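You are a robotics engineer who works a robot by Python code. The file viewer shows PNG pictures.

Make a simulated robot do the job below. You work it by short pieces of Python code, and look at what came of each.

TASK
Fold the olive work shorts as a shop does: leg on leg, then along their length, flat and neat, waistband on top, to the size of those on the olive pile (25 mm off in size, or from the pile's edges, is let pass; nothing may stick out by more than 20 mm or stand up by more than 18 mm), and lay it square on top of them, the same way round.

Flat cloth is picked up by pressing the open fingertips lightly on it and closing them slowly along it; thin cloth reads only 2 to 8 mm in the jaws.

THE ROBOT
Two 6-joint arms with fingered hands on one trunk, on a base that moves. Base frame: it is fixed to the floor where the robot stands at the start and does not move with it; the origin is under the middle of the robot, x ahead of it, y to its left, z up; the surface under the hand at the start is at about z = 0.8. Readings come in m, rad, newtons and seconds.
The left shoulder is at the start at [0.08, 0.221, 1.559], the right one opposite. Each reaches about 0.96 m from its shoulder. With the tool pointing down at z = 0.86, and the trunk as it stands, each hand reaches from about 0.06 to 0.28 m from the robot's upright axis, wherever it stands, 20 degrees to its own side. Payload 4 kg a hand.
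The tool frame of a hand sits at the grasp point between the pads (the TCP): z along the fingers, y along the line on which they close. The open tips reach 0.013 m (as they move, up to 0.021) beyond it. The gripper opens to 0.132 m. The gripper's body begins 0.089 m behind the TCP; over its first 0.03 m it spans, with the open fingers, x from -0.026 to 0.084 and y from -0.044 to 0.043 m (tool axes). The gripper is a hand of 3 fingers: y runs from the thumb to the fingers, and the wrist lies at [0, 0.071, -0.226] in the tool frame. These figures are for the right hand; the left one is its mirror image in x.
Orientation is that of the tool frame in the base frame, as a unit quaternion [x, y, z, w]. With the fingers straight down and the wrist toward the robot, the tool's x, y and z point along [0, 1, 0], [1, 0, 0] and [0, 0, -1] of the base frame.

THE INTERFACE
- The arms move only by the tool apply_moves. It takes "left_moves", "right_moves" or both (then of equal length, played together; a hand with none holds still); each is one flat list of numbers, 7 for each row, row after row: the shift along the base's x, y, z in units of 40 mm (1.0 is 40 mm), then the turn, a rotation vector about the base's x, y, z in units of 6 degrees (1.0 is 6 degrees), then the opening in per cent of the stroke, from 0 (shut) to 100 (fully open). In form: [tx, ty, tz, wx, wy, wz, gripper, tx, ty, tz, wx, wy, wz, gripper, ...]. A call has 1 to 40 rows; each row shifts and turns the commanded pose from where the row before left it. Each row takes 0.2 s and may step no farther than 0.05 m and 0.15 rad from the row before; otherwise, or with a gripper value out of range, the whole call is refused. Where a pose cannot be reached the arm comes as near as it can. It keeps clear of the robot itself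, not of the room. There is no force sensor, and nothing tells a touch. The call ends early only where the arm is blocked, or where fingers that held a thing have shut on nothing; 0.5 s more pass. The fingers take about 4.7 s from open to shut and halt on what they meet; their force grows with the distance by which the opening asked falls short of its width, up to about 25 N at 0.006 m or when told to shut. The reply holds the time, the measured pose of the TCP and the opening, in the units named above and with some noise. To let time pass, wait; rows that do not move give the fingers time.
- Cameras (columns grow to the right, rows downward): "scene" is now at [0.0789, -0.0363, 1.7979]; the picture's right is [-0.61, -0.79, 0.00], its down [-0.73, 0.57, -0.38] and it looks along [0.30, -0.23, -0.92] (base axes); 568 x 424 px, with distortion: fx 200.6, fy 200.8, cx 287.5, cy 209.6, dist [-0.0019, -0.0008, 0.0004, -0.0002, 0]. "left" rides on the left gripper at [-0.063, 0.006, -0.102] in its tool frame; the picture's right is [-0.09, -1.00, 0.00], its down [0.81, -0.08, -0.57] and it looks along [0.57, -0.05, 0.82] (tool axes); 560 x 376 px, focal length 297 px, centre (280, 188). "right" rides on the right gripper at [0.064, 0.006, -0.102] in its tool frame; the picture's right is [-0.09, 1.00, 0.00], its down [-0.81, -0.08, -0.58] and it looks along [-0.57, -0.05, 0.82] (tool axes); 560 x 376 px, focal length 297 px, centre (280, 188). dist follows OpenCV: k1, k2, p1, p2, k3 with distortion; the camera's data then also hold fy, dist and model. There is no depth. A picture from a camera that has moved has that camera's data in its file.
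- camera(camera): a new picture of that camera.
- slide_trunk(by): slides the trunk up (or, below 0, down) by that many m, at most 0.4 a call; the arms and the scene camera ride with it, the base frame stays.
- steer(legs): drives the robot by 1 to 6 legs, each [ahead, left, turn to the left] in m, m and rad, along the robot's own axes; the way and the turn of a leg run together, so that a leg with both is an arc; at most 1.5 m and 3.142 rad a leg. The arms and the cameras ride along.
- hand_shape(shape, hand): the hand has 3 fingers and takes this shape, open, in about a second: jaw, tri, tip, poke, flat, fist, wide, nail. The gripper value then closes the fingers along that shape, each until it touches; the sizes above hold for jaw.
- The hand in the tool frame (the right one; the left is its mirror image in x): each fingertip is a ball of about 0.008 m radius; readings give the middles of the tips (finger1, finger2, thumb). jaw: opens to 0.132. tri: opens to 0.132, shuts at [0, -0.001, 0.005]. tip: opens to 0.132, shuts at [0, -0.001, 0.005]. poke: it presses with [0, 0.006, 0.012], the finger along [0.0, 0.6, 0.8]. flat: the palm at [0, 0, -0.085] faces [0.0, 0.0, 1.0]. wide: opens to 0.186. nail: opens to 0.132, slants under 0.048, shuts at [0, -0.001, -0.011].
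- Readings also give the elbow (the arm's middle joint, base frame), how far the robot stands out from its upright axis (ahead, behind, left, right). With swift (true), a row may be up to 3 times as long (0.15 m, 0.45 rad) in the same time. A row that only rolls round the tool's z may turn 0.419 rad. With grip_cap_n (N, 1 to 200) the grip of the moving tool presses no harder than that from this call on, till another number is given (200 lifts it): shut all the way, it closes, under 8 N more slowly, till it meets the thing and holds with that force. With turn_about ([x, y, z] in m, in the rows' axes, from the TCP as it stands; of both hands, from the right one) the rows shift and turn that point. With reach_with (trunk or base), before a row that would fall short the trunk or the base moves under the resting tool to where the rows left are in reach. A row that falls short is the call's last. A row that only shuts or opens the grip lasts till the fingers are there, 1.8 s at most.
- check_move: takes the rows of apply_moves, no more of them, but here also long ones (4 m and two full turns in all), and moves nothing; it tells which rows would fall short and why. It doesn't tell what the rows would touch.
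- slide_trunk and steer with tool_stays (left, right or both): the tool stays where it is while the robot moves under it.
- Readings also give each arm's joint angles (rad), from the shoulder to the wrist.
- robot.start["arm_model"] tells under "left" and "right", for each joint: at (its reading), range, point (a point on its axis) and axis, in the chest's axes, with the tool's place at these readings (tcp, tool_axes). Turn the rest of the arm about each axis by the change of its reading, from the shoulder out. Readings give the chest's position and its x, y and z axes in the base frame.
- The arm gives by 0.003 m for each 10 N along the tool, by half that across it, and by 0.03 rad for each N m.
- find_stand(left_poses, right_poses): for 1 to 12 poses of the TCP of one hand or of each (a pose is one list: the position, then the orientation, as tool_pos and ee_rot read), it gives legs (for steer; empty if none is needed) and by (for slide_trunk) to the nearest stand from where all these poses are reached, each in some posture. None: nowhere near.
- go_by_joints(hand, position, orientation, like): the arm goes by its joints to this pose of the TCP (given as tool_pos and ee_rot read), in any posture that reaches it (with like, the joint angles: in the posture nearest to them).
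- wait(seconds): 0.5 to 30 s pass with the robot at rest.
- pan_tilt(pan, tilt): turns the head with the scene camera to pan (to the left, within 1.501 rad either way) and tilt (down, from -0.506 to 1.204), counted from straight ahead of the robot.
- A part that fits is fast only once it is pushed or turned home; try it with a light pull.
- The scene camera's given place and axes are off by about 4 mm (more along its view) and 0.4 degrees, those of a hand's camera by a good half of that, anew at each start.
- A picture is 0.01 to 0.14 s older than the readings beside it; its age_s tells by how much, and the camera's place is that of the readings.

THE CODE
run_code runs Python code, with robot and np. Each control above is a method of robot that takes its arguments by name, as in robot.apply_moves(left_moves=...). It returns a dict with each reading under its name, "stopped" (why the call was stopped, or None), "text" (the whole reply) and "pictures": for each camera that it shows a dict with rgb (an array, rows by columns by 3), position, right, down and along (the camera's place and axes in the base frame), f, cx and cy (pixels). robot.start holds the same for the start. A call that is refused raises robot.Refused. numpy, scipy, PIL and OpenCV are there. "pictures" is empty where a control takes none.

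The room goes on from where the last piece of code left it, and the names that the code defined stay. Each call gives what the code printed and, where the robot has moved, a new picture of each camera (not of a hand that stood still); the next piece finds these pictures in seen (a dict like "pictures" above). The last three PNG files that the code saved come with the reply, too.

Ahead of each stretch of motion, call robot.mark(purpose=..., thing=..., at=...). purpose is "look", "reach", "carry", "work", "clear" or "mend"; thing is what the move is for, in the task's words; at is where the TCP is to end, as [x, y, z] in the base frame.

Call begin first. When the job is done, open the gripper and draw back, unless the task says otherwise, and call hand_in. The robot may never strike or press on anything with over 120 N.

Request:
begin()

```text
The code runs in /workdir/runs/start0.
clock: 0.0
left_tool_pos: [0.5644, -0.0545, 0.9879]
left_ee_rot: [0.707, 0.708, 0.0, 0.0]
left_grip_width: 0.132
left_shape: jaw
left_fingertips: [[-0.0127, 0.0745, 0.005], [0.0114, 0.0745, 0.005], [0.0002, -0.0742, 0.0045]]
left_joint angles: [-0.461, 0.777, 0.0, 0.595, 0.319, -1.993, 0.499]
left_elbow: [0.34, 0.092, 1.318]
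right_tool_pos: [0.5996, -0.2215, 0.9439]
right_ee_rot: [0.707, 0.707, -0.001, -0.001]
right_grip_width: 0.132
right_shape: jaw
right_fingertips: [[0.0125, 0.0739, 0.0052], [-0.0115, 0.0739, 0.0048], [-0.0001, -0.075, 0.0036]]
right_joint angles: [0.0, 0.689, 0.0, 0.621, 0.0, -2.009, 0.0]
right_elbow: [0.348, -0.221, 1.294]
trunk travel left (down, up): [-0.811, 0.029]
robot x, y, heading: [0.0002, -0.0001, 0.001]
stands out: [0.72, 0.29, 0.32, 0.29]
chest position: [0.0027, -0.0006, 1.5606]
chest axes: [[1.0, 0.0, -0.0017], [0.0, 1.0, 0.0004], [0.0017, -0.0004, 1.0]]
head pan, tilt: [-0.661, 1.178]
at 0 s; pictures: scene, right, left
```

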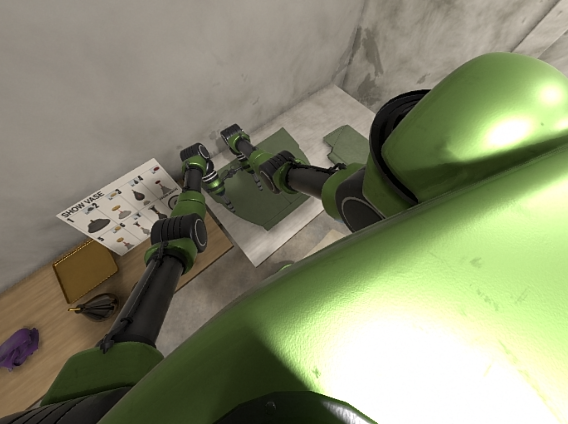

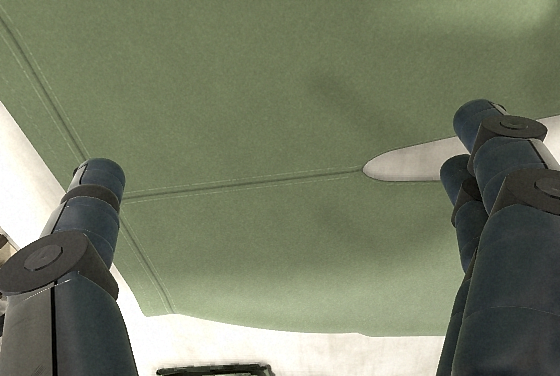

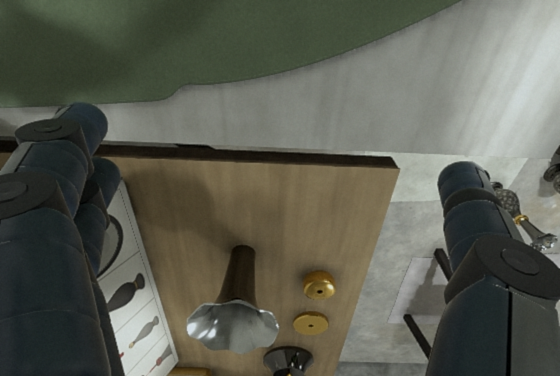

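```python
from PIL import Image
import cv2, os
print(os.getcwd())
s=robot.start
print(s.keys())
for k,v in s.items():
    if k not in('pictures','text'): print(k,v)
for k,p in s['pictures'].items():
    print(k,{a:b for a,b in p.items() if a!='rgb'})
im=Image.fromarray(s['pictures']['scene']['rgb'])
im.crop((170,60,420,290)).resize((1250,1150),Image.LANCZOS).save('a.png')
```

```text
/workdir/runs/start0
dict_keys(['stopped', 'text', 'clock', 'left_tool_pos', 'left_ee_rot', 'left_grip_width', 'left_shape', 'left_fingertips', 'left_joint angles', 'left_elbow', 'right_tool_pos', 'right_ee_rot', 'right_grip_width', 'right_shape', 'right_fingertips', 'right_joint angles', 'right_elbow', 'trunk travel left (down, up)', 'robot x, y, heading', 'stands out', 'chest position', 'chest axes', 'head pan, tilt', 'pictures', 'arm_model'])
stopped None
clock 0.0
left_tool_pos [0.5644, -0.0545, 0.9879]
left_ee_rot [0.707, 0.708, 0.0, 0.0]
left_grip_width 0.132
left_shape jaw
left_fingertips [[-0.0127, 0.0745, 0.005], [0.0114, 0.0745, 0.005], [0.0002, -0.0742, 0.0045]]
left_joint angles [-0.461, 0.777, 0.0, 0.595, 0.319, -1.993, 0.499]
left_elbow [0.34, 0.092, 1.318]
right_tool_pos [0.5996, -0.2215, 0.9439]
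right_ee_rot [0.707, 0.707, -0.001, -0.001]
right_grip_width 0.132
right_shape jaw
right_fingertips [[0.0125, 0.0739, 0.0052], [-0.0115, 0.0739, 0.0048], [-0.0001, -0.075, 0.0036]]
right_joint angles [0.0, 0.689, 0.0, 0.621, 0.0, -2.009, 0.0]
right_elbow [0.348, -0.221, 1.294]
trunk travel left (down, up) [-0.811, 0.029]
robot x, y, heading [0.0002, -0.0001, 0.001]
stands out [0.72, 0.29, 0.32, 0.29]
chest position [0.0027, -0.0006, 1.5606]
chest axes [[1.0, 0.0, -0.0017], [0.0, 1.0, 0.0004], [0.0017, -0.0004, 1.0]]
head pan, tilt [-0.661, 1.178]
arm_model {'left': {'at': [-0.46112, 0.7765, 0.0, 0.59446, 0.31957, -1.99369, 0.49951], 'range': [[-1.8675, 1.8675], [-1.15192, 2.16421], [0.0, 0.0], [0.03491, 2.56563], [-2.86234, 2.86234], [-2.00713, 2.00713], [-3.00197, 3.00197]], 'point': [[0.0771, 0.2215, 0.1019], [0.0773, 0.2214, -0.0017], [0.1481, 0.1863, -0.0818], [0.3373, 0.0924, -0.2421], [0.4268, 0.048, -0.3009], [0.631, -0.0534, -0.3467], [0.5862, -0.0535, -0.4004]], 'axis': [[-0.0017, 0.0004, 1.0], [-0.4449, -0.8956, -0.0004], [0.0, 0.0, 0.0], [-0.4449, -0.8956, -0.0004], [-0.8781, 0.4361, 0.1968], [-0.367, -0.8779, 0.3076], [0.6403, 0.0015, 0.7681]], 'slides': [False, False, False, False, False, False, False], 'tcp': [0.561, -0.0537, -0.5725], 'tool_axes': [[-0.001, 1.0, -0.0011], [1.0, 0.001, 0.0033], [0.0033, -0.0011, -1.0]]}, 'right': {'at': [0.00035, 0.68958, 0.0, 0.62099, -0.00035, -2.00818, 0.0], 'range': [[-1.8675, 1.8675], [-1.15192, 2.16421], [0.0, 0.0], [0.03491, 2.56563], [-2.86234, 2.86234], [-2.00713, 2.00713], [-3.00197, 3.00197]], 'point': [[0.0771, -0.2202, 0.102], [0.0773, -0.2202, -0.0016], [0.149, -0.2203, -0.0882], [0.3456, -0.2204, -0.2663], [0.4417, -0.2205, -0.3309], [0.6666, -0.2206, -0.3904], [0.6217, -0.2206, -0.4441]], 'axis': [[0.0017, -0.0004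, -1.0], [-0.0004, -1.0, 0.0004], [0.0, 0.0, 0.0], [-0.0004, -1.0, 0.0004], [0.9668, -0.0005, -0.2557], [-0.0003, -1.0, 0.0008], [-0.6411, -0.0004, -0.7675]], 'slides': [False, False, False, False, False, False, False], 'tcp': [0.5964, -0.2208, -0.6162], 'tool_axes': [[0.0003, 1.0, -0.0007], [1.0, -0.0003, 0.0022], [0.0022, -0.0007, -1.0]]}}
scene {'position': array([ 0.0789, -0.0363,  1.7979]), 'right': array([-6.137e-01, -7.895e-01,  7.000e-04]), 'down': array([-0.7301,  0.5672, -0.3812]), 'along': array([ 0.3005, -0.2345, -0.9245]), 'f': 200.6, 'cx': 287.5, 'cy': 209.6, 'fy': 200.8, 'dist': array([-0.0019, -0.0008,  0.0004, -0.0002,  0.    ]), 'model': 'radial', 'age_s': 0.043}
right {'position': array([ 0.6057, -0.1582,  1.0466]), 'right': array([ 0.9959, -0.0914, -0.0017]), 'down': array([-0.0738, -0.8154,  0.5741]), 'along': array([-0.0538, -0.5716, -0.8187]), 'f': 297.4, 'cx': 280.0, 'cy': 188.0, 'age_s': 0.038}
left {'position': array([ 0.5697, -0.118 ,  1.0893]), 'right': array([-9.955e-01, -9.520e-02,  6.000e-04]), 'down': array([-0.0775,  0.8138,  0.5759]), 'along': array([-0.0553,  0.5733, -0.8175]), 'f': 297.4, 'cx': 280.0, 'cy': 188.0, 'age_s': 0.033}
at 0 s; pictures: a.png
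```

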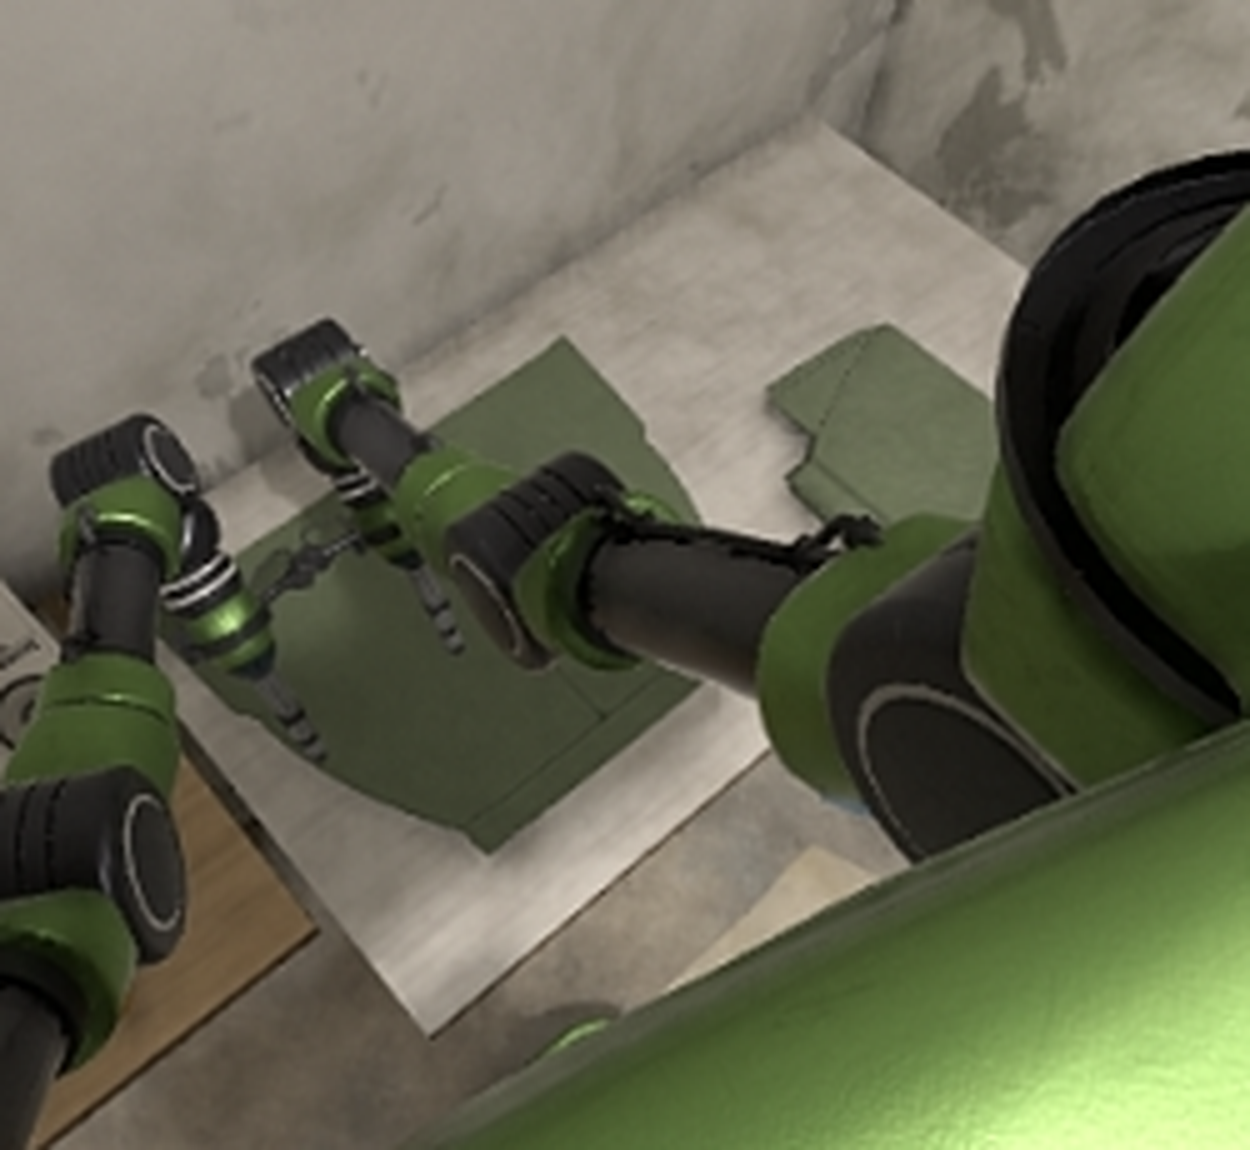

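```python
from PIL import ImageDraw
from scipy.spatial.transform import Rotation as Rot
def proj(p,P):
    P=np.asarray(P,float); d=P-np.asarray(p['position'])
    x=d@np.asarray(p['right']); y=d@np.asarray(p['down']); z=d@np.asarray(p['along'])
    zz=np.where(z>1e-3,z,np.nan)
    x=x/zz;y=y/zz
    if p.get('dist') is not None:
        k1,k2,p1,p2,k3=p['dist']; r2=x*x+y*y; g=1+k1*r2+k2*r2*r2+k3*r2**3
        x,y=x*g+2*p1*x*y+p2*(r2+2*x*x), y*g+p1*(r2+2*y*y)+2*p2*x*y
    return np.stack([p['f']*x+p['cx'],p.get('fy',p['f'])*y+p['cy']],-1)
def ray(p,u,v):
    x=(u-p['cx'])/p['f']; y=(v-p['cy'])/p.get('fy',p['f'])
    if p.get('dist') is not None:
        K=np.array([[p['f'],0,p['cx']],[0,p.get('fy',p['f']),p['cy']],[0,0,1]])
        x,y=cv2.undistortPoints(np.array([[[u,v]]],float),K,np.asarray(p['dist'],float))[0,0]
    d=x*np.asarray(p['right'])+y*np.asarray(p['down'])+np.asarray(p['along'])
    return d/np.linalg.norm(d)
def back(p,u,v,z=0.8):
    d=ray(p,u,v); o=np.asarray(p['position']); return o+d*(z-o[2])/d[2]
def topv(p,xr,yr,z=0.8,res=0.001,grid=0.05,gain=1.0):
    xs=np.arange(xr[1],xr[0],-res); ys=np.arange(yr[1],yr[0],-res)
    Y,X=np.meshgrid(ys,xs); uv=proj(p,np.stack([X,Y,np.full_like(X,z)],-1))
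    uv=np.nan_to_num(uv,nan=-99).astype(np.float32)
    im=cv2.remap(np.ascontiguousarray(p['rgb']),uv[...,0],uv[...,1],cv2.INTER_CUBIC)
    im=np.clip(im.astype(float)*gain,0,255).astype(np.uint8)
    I=Image.fromarray(im)
    if grid:
        D=ImageDraw.Draw(I,'RGBA')
        for x in np.arange(np.ceil(xr[0]/grid)*grid,xr[1],grid):
            r=(xr[1]-x)/res; D.line([(0,r),(I.width,r)],fill=(255,255,0,60)); D.text((2,r-10),'%.2f'%x,fill=(255,0,0,255))
        for y in np.arange(np.ceil(yr[0]/grid)*grid,yr[1],grid):
            c=(yr[1]-y)/res; D.line([(c,0),(c,I.height)],fill=(255,255,0,60)); D.text((c+2,2),'%.2f'%y,fill=(255,0,0,255))
    return I
S0=s['pictures']
topv(S0['scene'],(0.15,1.0),(-1.2,0.2),gain=1.3).save('a.png')
topv(S0['right'],(0.15,1.0),(-0.9,0.2)).save('b.png')
topv(S0['left'],(0.15,1.0),(-0.4,0.5),gain=1.5).save('c.png')
```

```text
at 0 s; pictures: a.png, b.png, c.png
```

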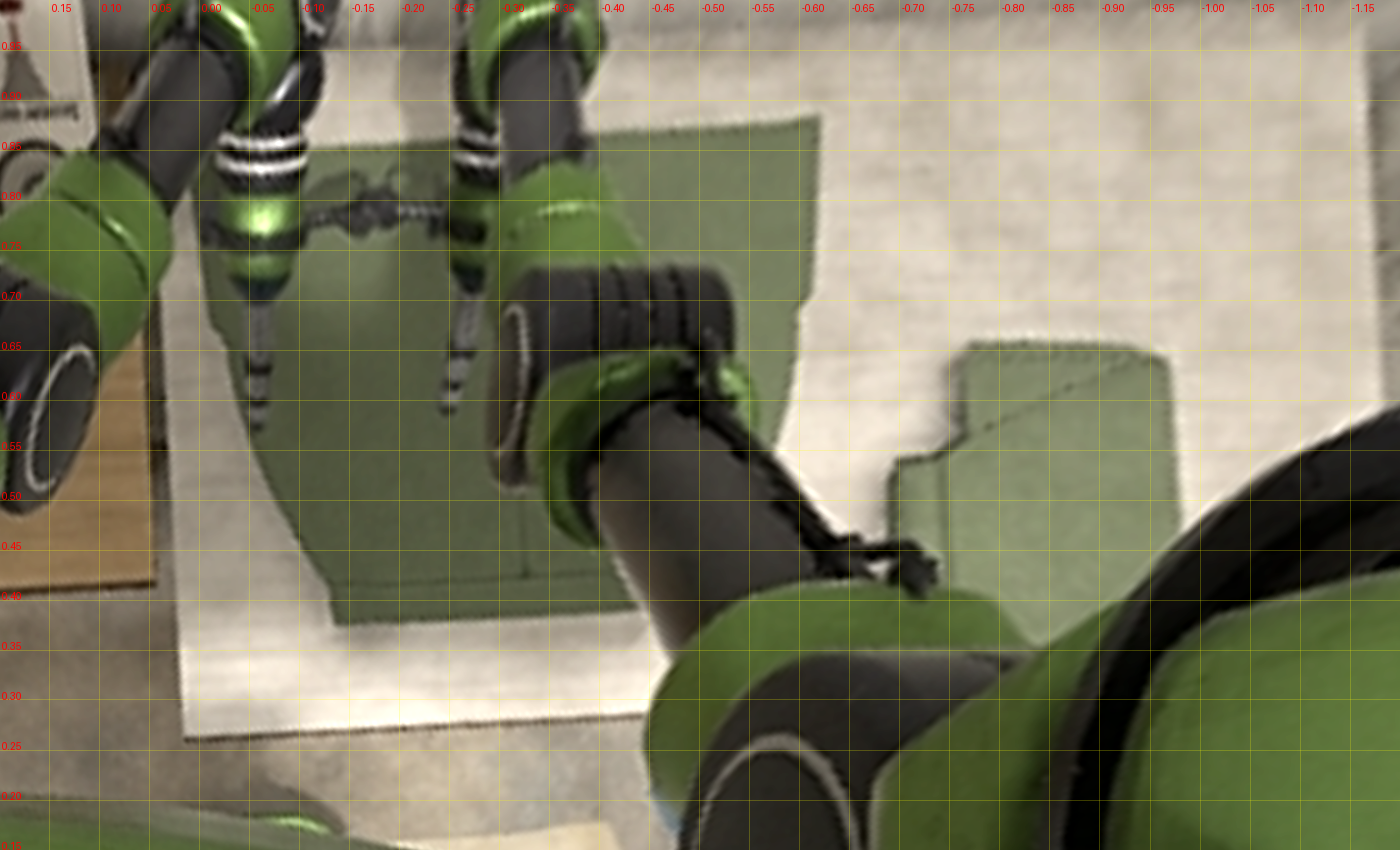

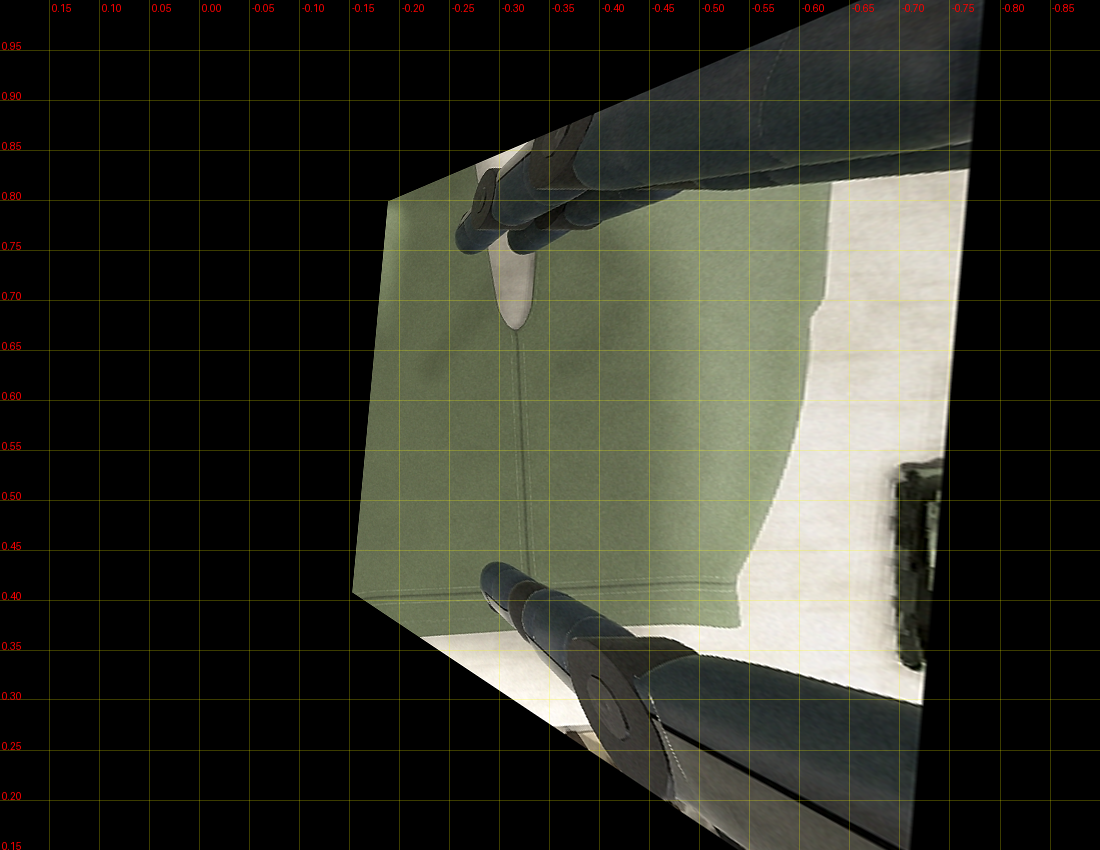

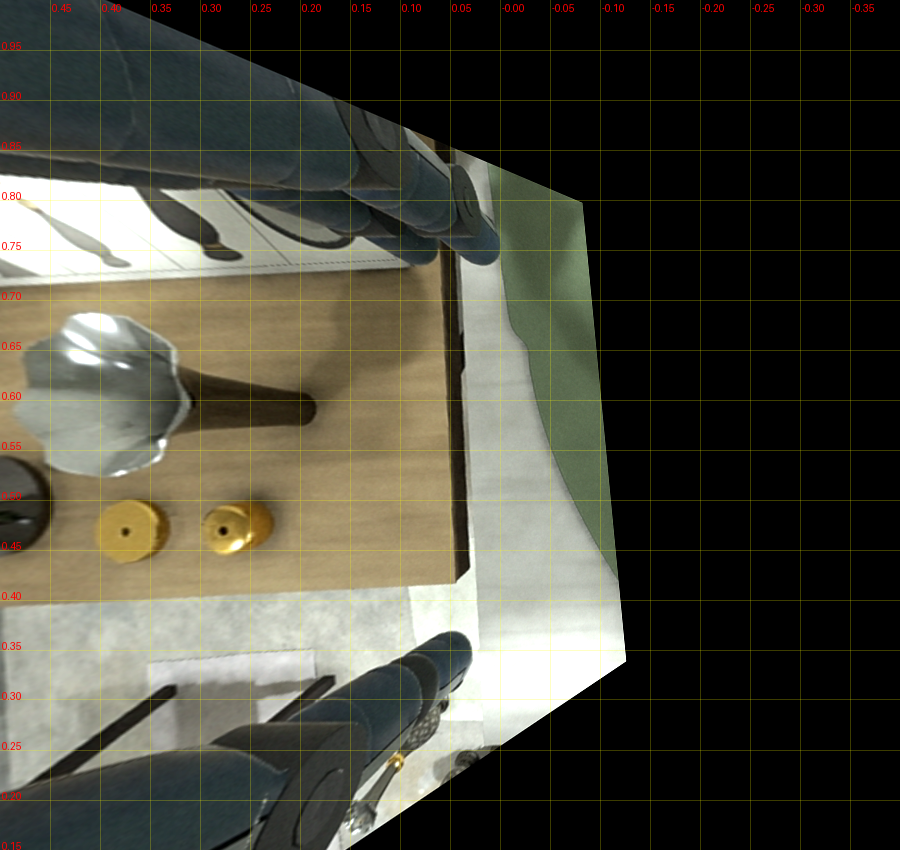

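```python
im=Image.fromarray(S0['scene']['rgb'])
im.crop((230,170,400,300)).resize((1360,1040),Image.LANCZOS).save('a.png')
im=Image.fromarray(S0['right']['rgb'])
im.crop((120,300,340,376)).resize((1320,456),Image.LANCZOS).save('b.png')
Image.fromarray(S0['left']['rgb']).resize((1400,940),Image.LANCZOS).save('c.png')
AM=s['arm_model']
def fk(hand,q,full=False):
    m=AM[hand]; R=np.eye(3); t=np.zeros(3); pts=[]; axs=[]
    for i in range(7):
        a=np.array(m['axis'][i]); p=np.array(m['point'][i])
        pts.append(R@p+t); axs.append(R@a)
        if np.linalg.norm(a)<0.5: continue
        Ri=Rot.from_rotvec(a/np.linalg.norm(a)*(q[i]-m['at'][i])).as_matrix()
        t=R@(p-Ri@p)+t; R=R@Ri
    P=R@np.array(m['tcp'])+t; T=R@np.array(m['tool_axes']).T
    return (P,T,np.array(pts),np.array(axs)) if full else (P,T)
for h in('left','right'):
    print(h,fk(h,AM[h]['at']))
    P,T,pts,axs=fk(h,[0,0,0,0,0,0,0],True); print(np.round(pts,3),np.round(axs,2),np.round(P,3),np.round(T,2))
```

```text
left (array([ 0.561 , -0.0537, -0.5725]), array([[-0.001 ,  1.    ,  0.0033],
       [ 1.    ,  0.001 , -0.0011],
       [-0.0011,  0.0033, -1.    ]]))
[[ 0.077  0.222  0.102]
 [ 0.077  0.221 -0.002]
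 [ 0.078  0.221 -0.114]
 [ 0.116  0.221 -0.377]
 [ 0.078  0.221 -0.486]
 [ 0.078  0.221 -0.719]
 [ 0.079  0.221 -0.789]] [[-0.  0.  1.]
 [ 0. -1.  0.]
 [ 0.  0.  0.]
 [ 0. -1.  0.]
 [-0.  0.  1.]
 [ 0. -1.  0.]
 [-0.  0.  1.]] [ 0.17   0.221 -0.937] [[ 0.    0.76  0.64]
 [ 1.    0.   -0.  ]
 [-0.    0.64 -0.76]]
right (array([ 0.5964, -0.2208, -0.6162]), array([[ 3.0e-04,  1.0e+00,  2.2e-03],
       [ 1.0e+00, -3.0e-04, -7.0e-04],
       [-7.0e-04,  2.2e-03, -1.0e+00]]))
[[ 0.077 -0.22   0.102]
 [ 0.077 -0.22  -0.002]
 [ 0.078 -0.22  -0.114]
 [ 0.116 -0.22  -0.377]
 [ 0.078 -0.22  -0.486]
 [ 0.079 -0.22  -0.719]
 [ 0.079 -0.22  -0.789]] [[ 0. -0. -1.]
 [-0. -1.  0.]
 [ 0.  0.  0.]
 [-0. -1.  0.]
 [ 0. -0. -1.]
 [ 0. -1.  0.]
 [ 0. -0. -1.]] [ 0.17  -0.221 -0.937] [[-0.    0.76  0.64]
 [ 1.    0.   -0.  ]
 [-0.    0.64 -0.76]]
at 0 s; pictures: a.png, b.png, c.png
```

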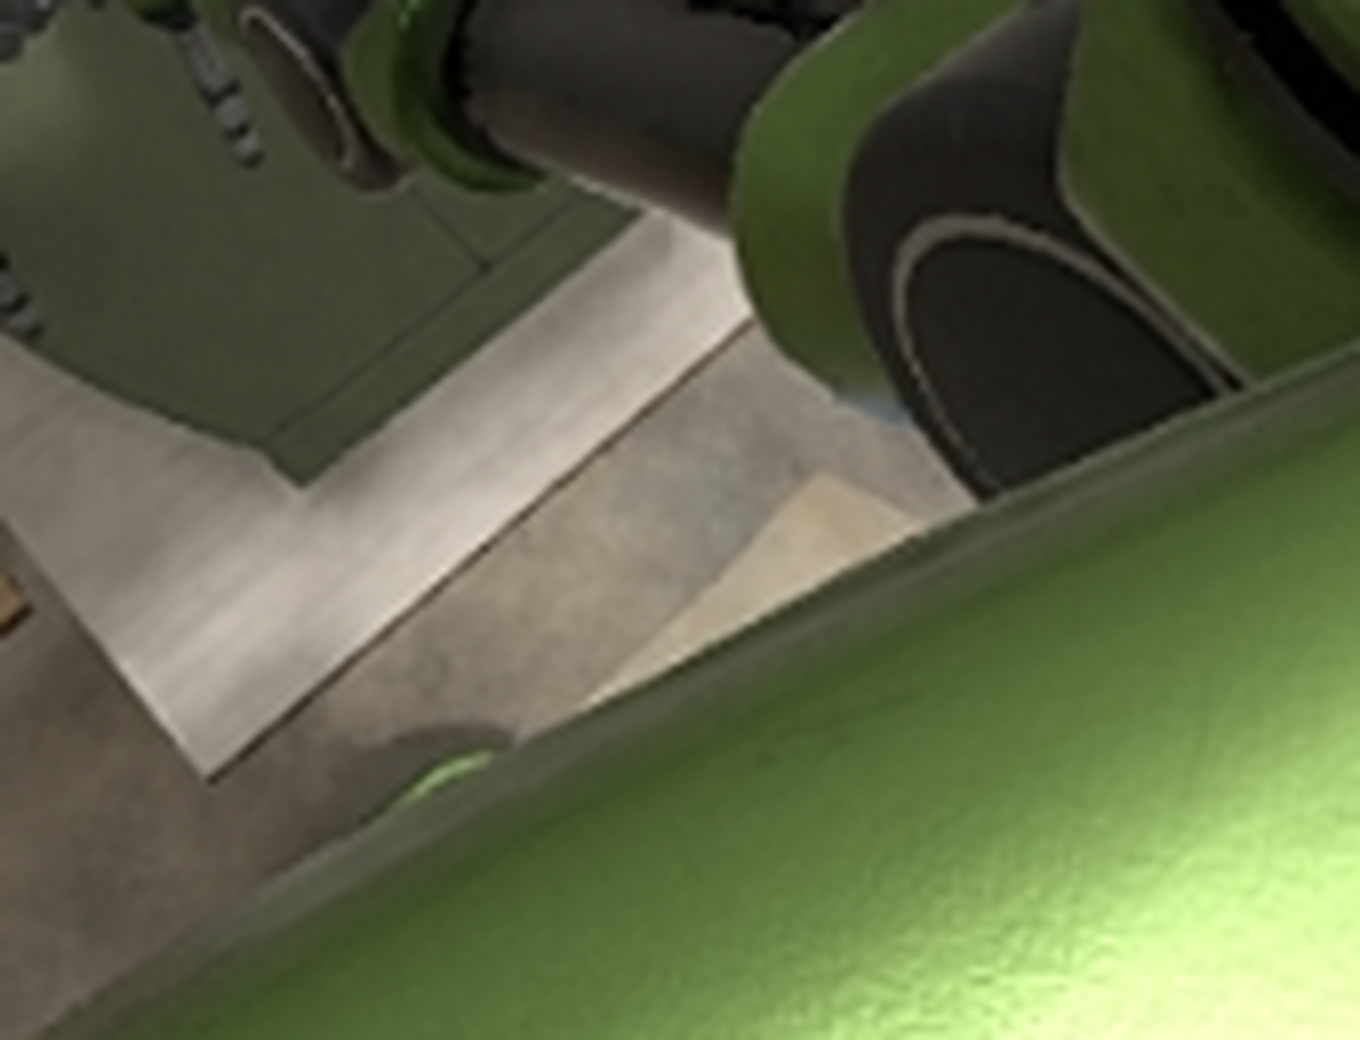

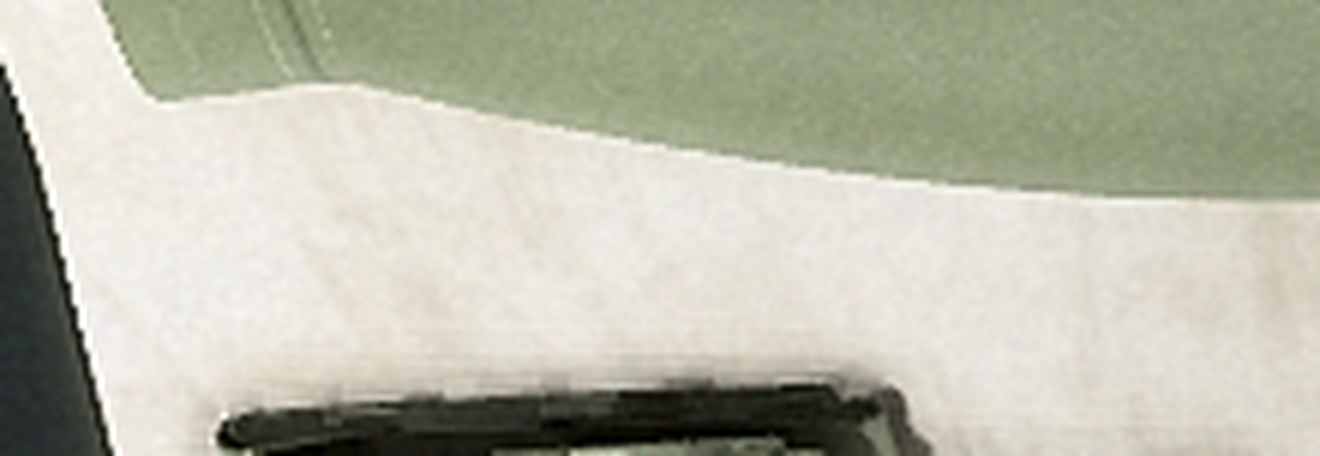

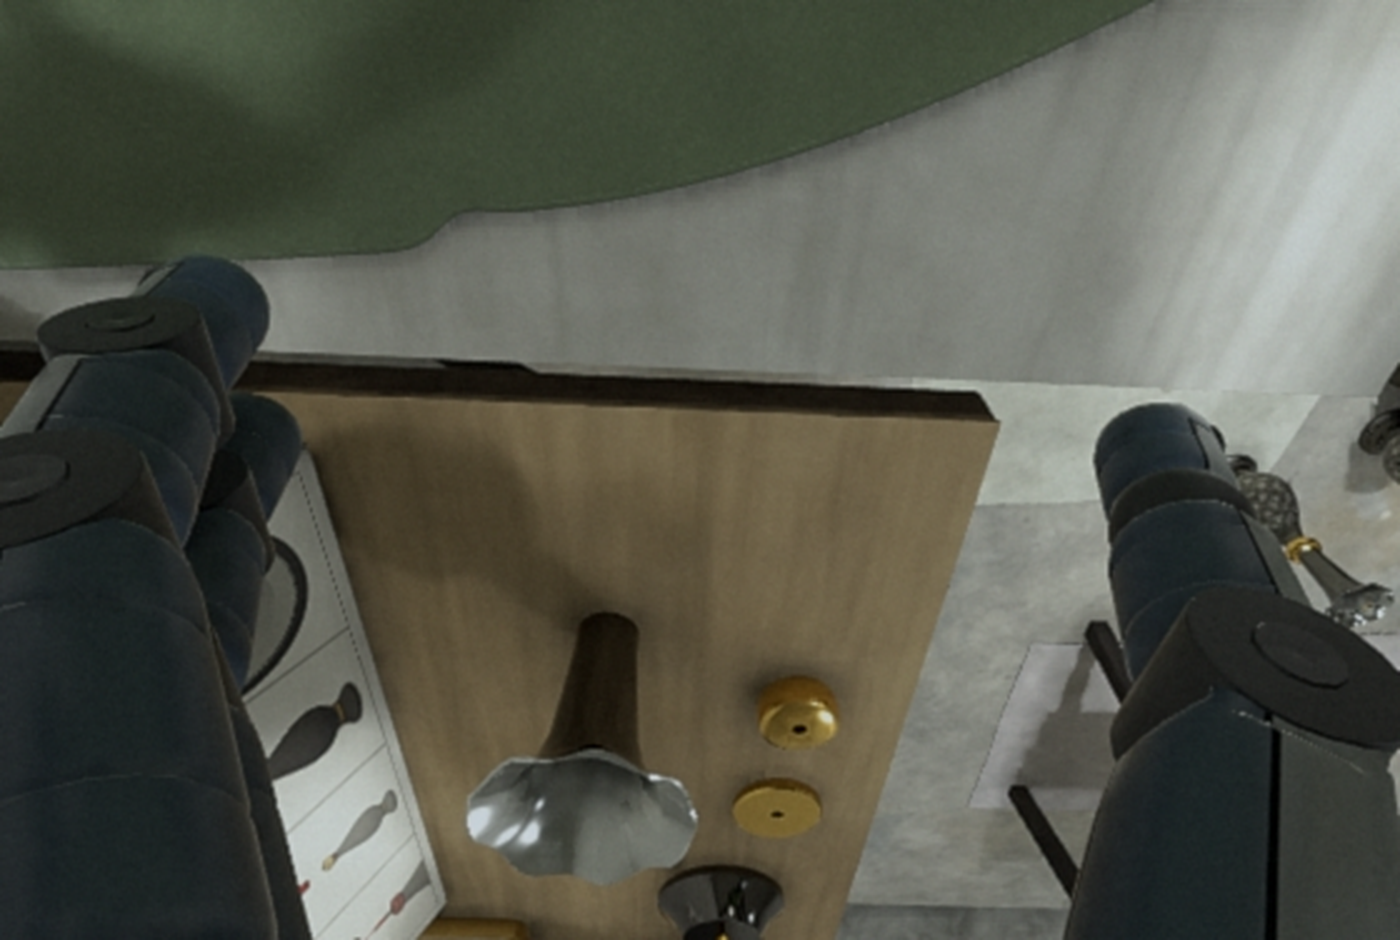

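```python
topv(S0['scene'],(-0.3,1.0),(-1.3,0.6),z=0.0,res=0.0015,grid=0.1,gain=1.2).save('a.png')
topv(S0['left'],(-0.8,1.0),(-0.3,2.0),z=0.0,res=0.002,grid=0.1,gain=1.2).save('b.png')
from scipy.optimize import least_squares
IDX=[0,1,3,4,5,6]
def Rz(a): return Rot.from_rotvec([0,0,a]).as_matrix()
def Rx(a): return Rot.from_rotvec([a,0,0]).as_matrix()
def Ry(a): return Rot.from_rotvec([0,a,0]).as_matrix()
D0=np.array([[0,1,0],[1,0,0],[0,0,-1.]])
def rod(a,th):
    K=np.array([[0,-a[2],a[1]],[a[2],0,-a[0]],[-a[1],a[0],0]]); return np.eye(3)+np.sin(th)*K+(1-np.cos(th))*K@K
_M={h:dict(ax=[np.array(a)/max(np.linalg.norm(a),1e-9) for a in AM[h]['axis']],pt=np.array(AM[h]['point']),at=np.array(AM[h]['at']),tcp=np.array(AM[h]['tcp']),T=Rot.from_matrix(np.array(AM[h]['tool_axes']).T).as_matrix(),rg=np.array(AM[h]['range'])) for h in AM}
def fkf(h,q):
    m=_M[h]; R=np.eye(3); t=np.zeros(3); pts=np.zeros((7,3)); axs=np.zeros((7,3))
    for i in range(7):
        p=m['pt'][i]; pts[i]=R@p+t; axs[i]=R@m['ax'][i]
        if i==2: continue
        Ri=rod(m['ax'][i],q[i]-m['at'][i]); t=R@(p-Ri@p)+t; R=R@Ri
    return R@m['tcp']+t,R@m['T'],pts,axs
def logR(R):
    v=np.array([R[2,1]-R[1,2],R[0,2]-R[2,0],R[1,0]-R[0,1]])/2; s_=np.linalg.norm(v); c=(np.trace(R)-1)/2
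    return v*(np.arctan2(s_,c)/s_) if s_>1e-9 else v
def ik(h,P,T,st,q0,it=40):
    # st=(x,y,heading,chest z)
    Rb=Rz(st[2]); Pc=Rb.T@(np.array(P)-np.array([st[0],st[1],st[3]]))-np.array([0.0025,0,0]); Tc=Rb.T@T
    q=np.array(q0,float); rg=_M[h]['rg']
    for k in range(it):
        p,R,pts,axs=fkf(h,q); e=np.r_[Pc-p,0.25*logR(Tc@R.T)]
        if np.linalg.norm(e)<1e-4: break
        J=np.vstack([np.cross(axs[IDX],p-pts[IDX]).T,0.25*axs[IDX].T])
        dq=J.T@np.linalg.solve(J@J.T+2e-4*np.eye(6),e); n=np.abs(dq).max()
        if n>0.4: dq*=0.4/n
        q[IDX]+=dq; q=np.clip(q,rg[:,0],rg[:,1])
    p,R,pts,axs=fkf(h,q); e=np.r_[Pc-p,0.25*logR(Tc@R.T)]
    W=(pts+np.array([0.0025,0,0]))@Rb.T+np.array([st[0],st[1],st[3]])
    mg=np.min(np.minimum(q-rg[:,0],rg[:,1]-q)[IDX])
    return q,np.linalg.norm(e),W,mg
# reach table: tool down, yaw of the closing axis relative to the arm's direction
for zc in (1.5,1.4,1.3,1.2):
    print('chest',zc)
    for yaw in (0,30,60,90,120,150):
        ok=[]
        for r in np.arange(0.15,0.95,0.02):
            q,e,W,mg=ik('left',[0.08+r,0.221,0.82],Rz(np.radians(yaw))@D0,(0,0,0,zc),[0,0.5,0,1.0,0,-1.5,np.radians(yaw)])
            if e<1e-3: ok.append(r)
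        print('  yaw',yaw,np.round([min(ok),max(ok)],2) if ok else None,len(ok))
```

```text
chest 1.5
  yaw 0 [0.45 0.49] 3
  yaw 30 [0.41 0.49] 5
  yaw 60 [0.15 0.51] 19
  yaw 90 [0.15 0.55] 21
  yaw 120 [0.15 0.59] 23
  yaw 150 [0.15 0.61] 24
chest 1.4
  yaw 0 [0.55 0.55] 1
  yaw 30 [0.55 0.55] 1
  yaw 60 [0.49 0.59] 6
  yaw 90 [0.15 0.61] 24
  yaw 120 [0.15 0.65] 26
  yaw 150 [0.15 0.69] 28
chest 1.3
  yaw 0 None 0
  yaw 30 None 0
  yaw 60 [0.61 0.63] 2
  yaw 90 [0.43 0.67] 13
  yaw 120 [0.15 0.69] 28
  yaw 150 [0.19 0.73] 28
chest 1.2
  yaw 0 None 0
  yaw 30 None 0
  yaw 60 None 0
  yaw 90 [0.59 0.69] 6
  yaw 120 [0.33 0.73] 21
  yaw 150 [0.31 0.75] 23
at 0 s; pictures: a.png, b.png
```

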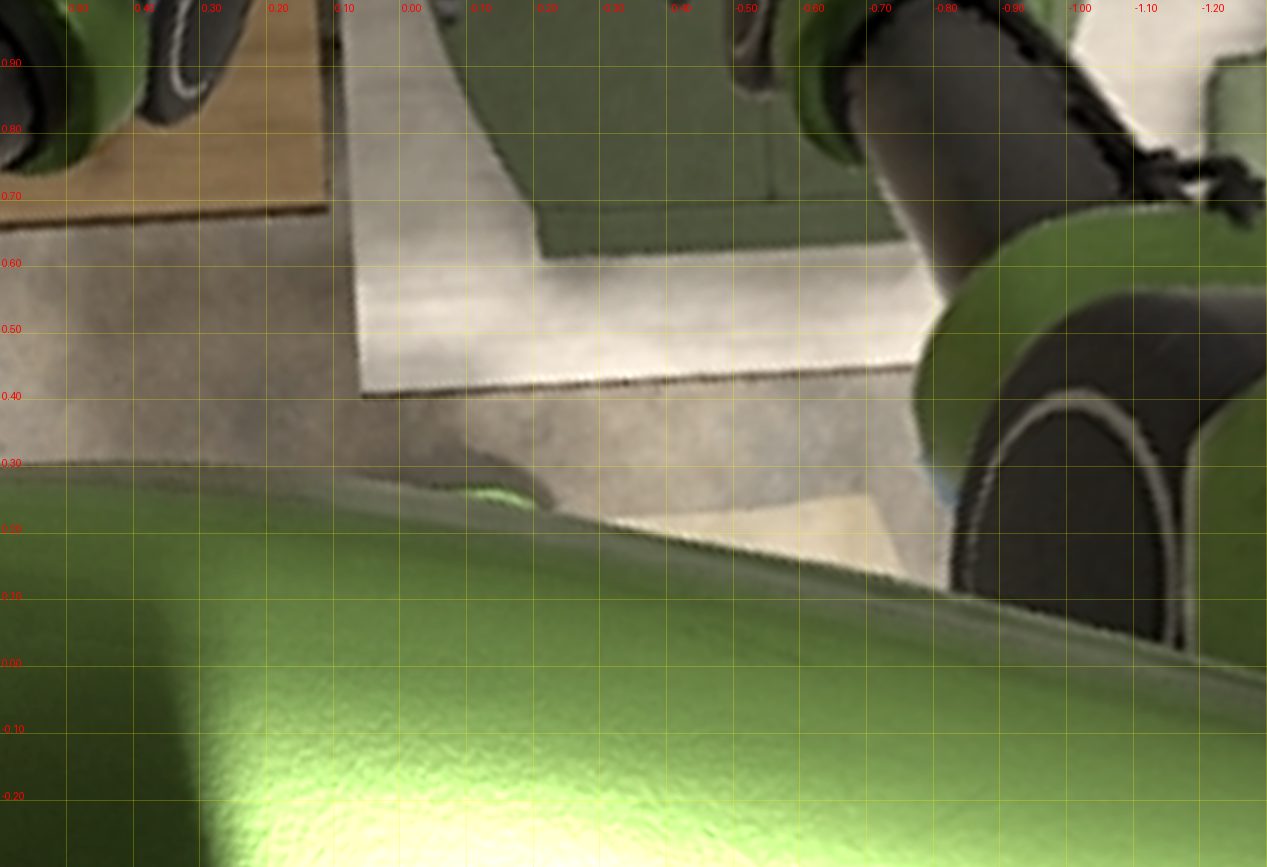

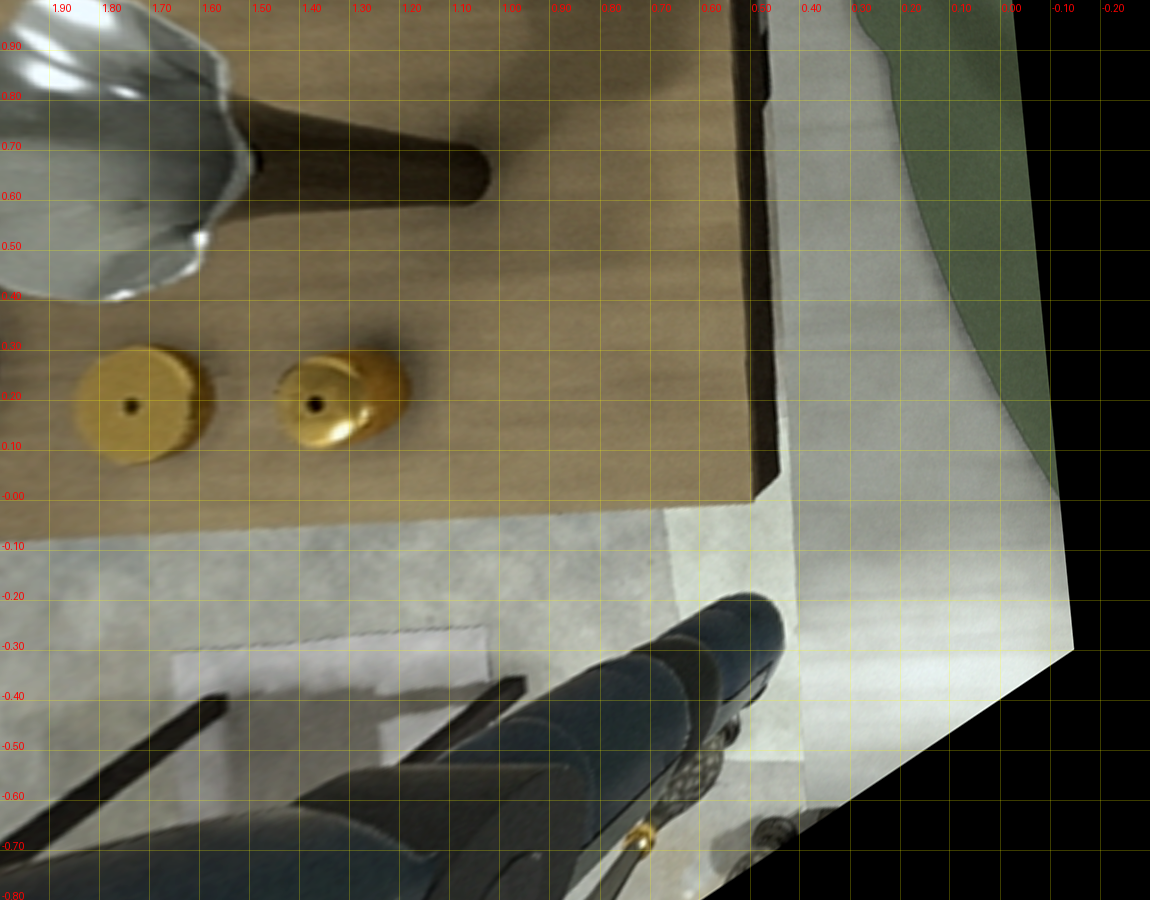

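```python
def crop(p,box,k=8,name='a.png',gain=1.0,step=10):
    a=np.clip(p['rgb'].astype(float)*gain,0,255).astype(np.uint8)
    I=Image.fromarray(a).crop(box).resize(((box[2]-box[0])*k,(box[3]-box[1])*k),Image.BICUBIC); D=ImageDraw.Draw(I,'RGBA')
    for u in range((box[0]//step+1)*step,box[2],step):
        c=(u-box[0]+0.5)*k; D.line([(c,0),(c,I.height)],fill=(255,255,0,50)); D.text((c+2,2),str(u),fill=(255,0,0,255))
    for v in range((box[1]//step+1)*step,box[3],step):
        r=(v-box[1]+0.5)*k; D.line([(0,r),(I.width,r)],fill=(255,255,0,50)); D.text((2,r+2),str(v),fill=(255,0,0,255))
    I.save(name)
crop(S0['scene'],(40,140,240,280),7,'a.png',1.2)
sc=S0['scene']
for y in (0.08,0.09,0.1,0.11):
    d=ray(sc,154,158); o=sc['position']; print(y,o+d*(y-o[1])/d[1])
for z in (0.75,0.78,0.8,0.82):
    print(z,back(S0['left'],122,180,z),back(sc,120,255,z),back(S0['left'],399,168,z),back(sc,233,246,z))
```

```text
0.08 [0.79666398 0.08       1.13650399]
0.09 [0.85838057 0.09       1.07963417]
0.1 [0.92009716 0.1        1.02276435]
0.11 [0.98181375 0.11       0.96589453]
0.75 [0.76337711 0.12711136 0.75      ] [0.75084888 0.53750791 0.75      ] [0.39195283 0.07245424 0.75      ] [0.43204162 0.05096768 0.75      ]
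0.78 [0.7462527  0.10543926 0.78      ] [0.73161187 0.52108054 0.78      ] [0.40766876 0.05561478 0.78      ] [0.42193164 0.04846932 0.78      ]
0.8 [0.73483643 0.0909912  0.8       ] [0.71878719 0.51012896 0.8       ] [0.41814605 0.04438848 0.8       ] [0.41519166 0.04680374 0.8       ]
0.82 [0.72342015 0.07654314 0.82      ] [0.70596252 0.49917738 0.82      ] [0.42862333 0.03316217 0.82      ] [0.40845167 0.04513817 0.82      ]
at 0 s; pictures: a.png
```

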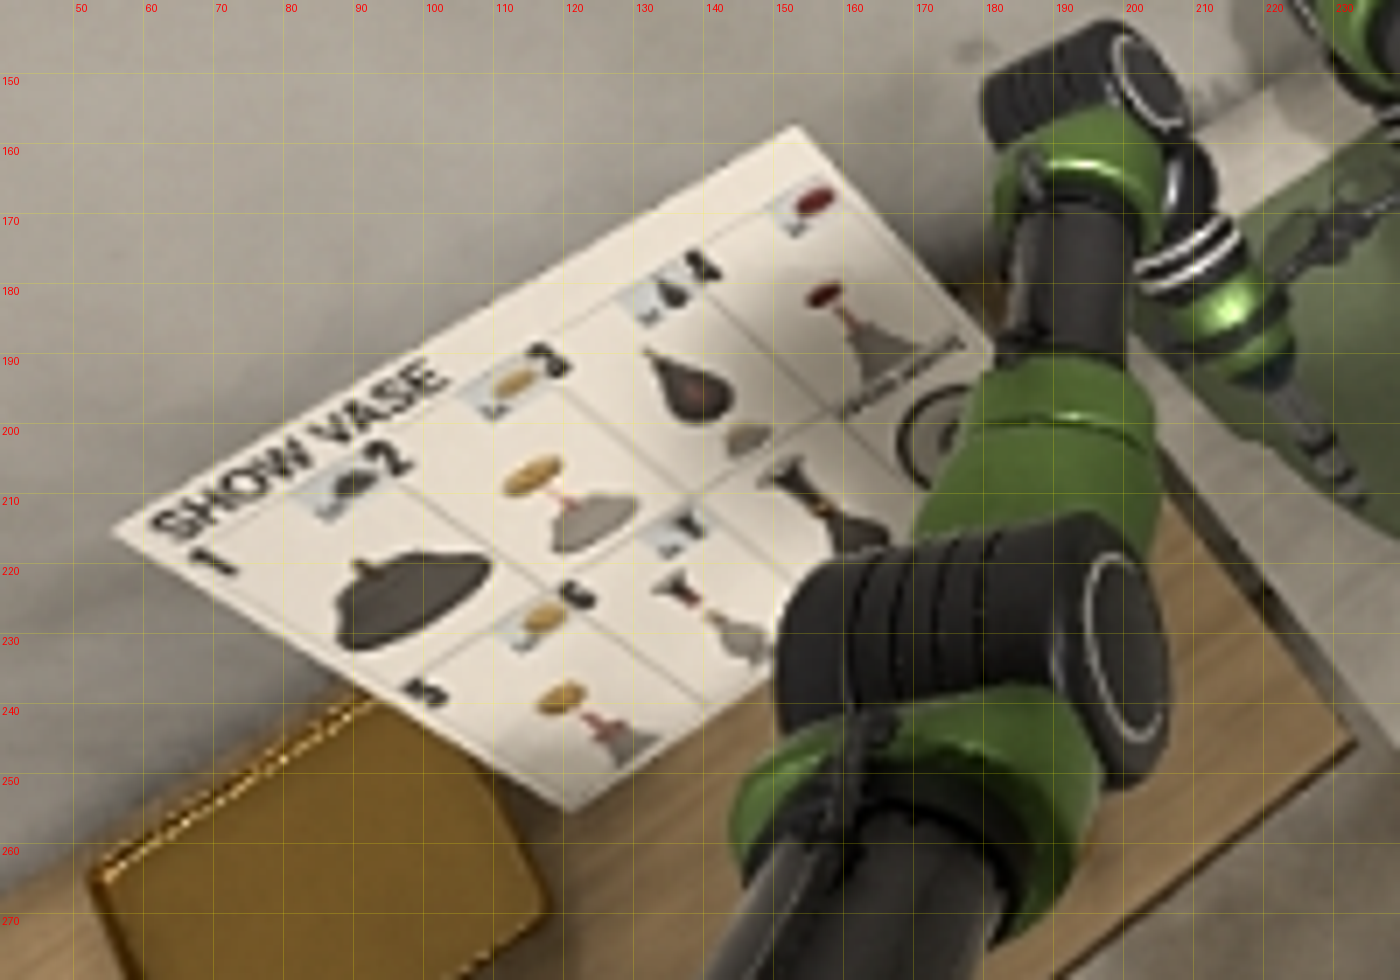

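```python
import itertools,time
def segd(a,b,c,d):
    t=np.linspace(0,1,7)[:,None]; P=a+(b-a)*t; u=d-c; uu=max(u@u,1e-9)
    s_=np.clip((P-c)@u/uu,0,1)[:,None]; return np.linalg.norm(P-(c+u*s_),axis=1).min()
def caps(h,W,P,T):
    P=np.array(P); sx=1 if h=='right' else -1; palm=P+T@np.array([0,0,-0.11]); cam=P+T@np.array([sx*0.064,0.006,-0.102])
    return [(W[0],W[1],0.07),(W[1],W[3],0.06),(W[3],W[5],0.05),(W[5],W[6],0.058),(W[6],palm,0.045),(palm,P+T@np.array([0,0,-0.03]),0.04),(cam,cam,0.028)]
def cdist(A,B): return min(segd(a,b,c,d)-r-q for a,b,r in A for c,d,q in B)
def torso(st):
    Rb=Rz(st[2]); o=np.array([st[0],st[1],st[3]])
    return [(o+Rb@np.array([0,y,0.05]),o+Rb@np.array([0,y,-0.45]),0.115) for y in(-0.06,0.06)]
SIGN=[(np.array([0.735,y,0.8]),np.array([0.87,y+0.005,1.06]),0.0) for y in (0.091,0.17,0.25)]+[(np.array([0.59,0.21,0.8]),np.array([0.59,0.21,0.95]),0.05)]
def seeds(h):
    for q6 in (-2.6,-1.5,0,1.5,2.6):
        yield [0,0.6,0,1.0,0,-1.2,q6]
def track(h,poses,st,q0=None):
    best=None
    for sd in ([q0] if q0 is not None else seeds(h)):
        q,e,W,mg=ik(h,poses[0][0],poses[0][1],st,sd)
        if e>2e-3: continue
        out=[]
        for P,T in poses:
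            q,e,W,mg=ik(h,P,T,st,q)
            if e>2e-3: out=None;break
            out.append((q.copy(),W,mg))
        if out: return out
    return None
def fold_poses(A,C,B,yaw0,yaw1,tilt,n=6):
    ps=[]
    for t in np.linspace(0,1,n+1):
        P=np.array(A)+(np.array(C)-A)*2*t if t<0.5 else np.array(C)+(np.array(B)-C)*(2*t-1)
        ps.append((P,Rx(-np.radians(tilt*t))@Rz(np.radians(yaw0+(yaw1-yaw0)*t))@D0))
    return ps
FA,FC,FB=[0.852,-0.59,0.822],[0.84,-0.305,1.09],[0.822,-0.005,0.83]
NA,NC,NB=[0.405,-0.505,0.822],[0.395,-0.33,0.99],[0.388,-0.15,0.83]
t0=time.time(); res=[]
for far in('left','right'):
  for yaw in (-90,90):
    for hd in (-45,-30,-15,0,15,30,45):
      for zc in (1.25,1.35):
        ok=[yb for yb in np.arange(-0.8,0.1,0.1) if track(far,fold_poses(FA,FC,FB,yaw,yaw,0,4),(0.11,yb,np.radians(hd),zc))]
        if ok: print(far,yaw,hd,zc,np.round(ok,2))
print(time.time()-t0)
```

```text
25.86688256263733
at 0 s; pictures: none, as the robot has not moved
```

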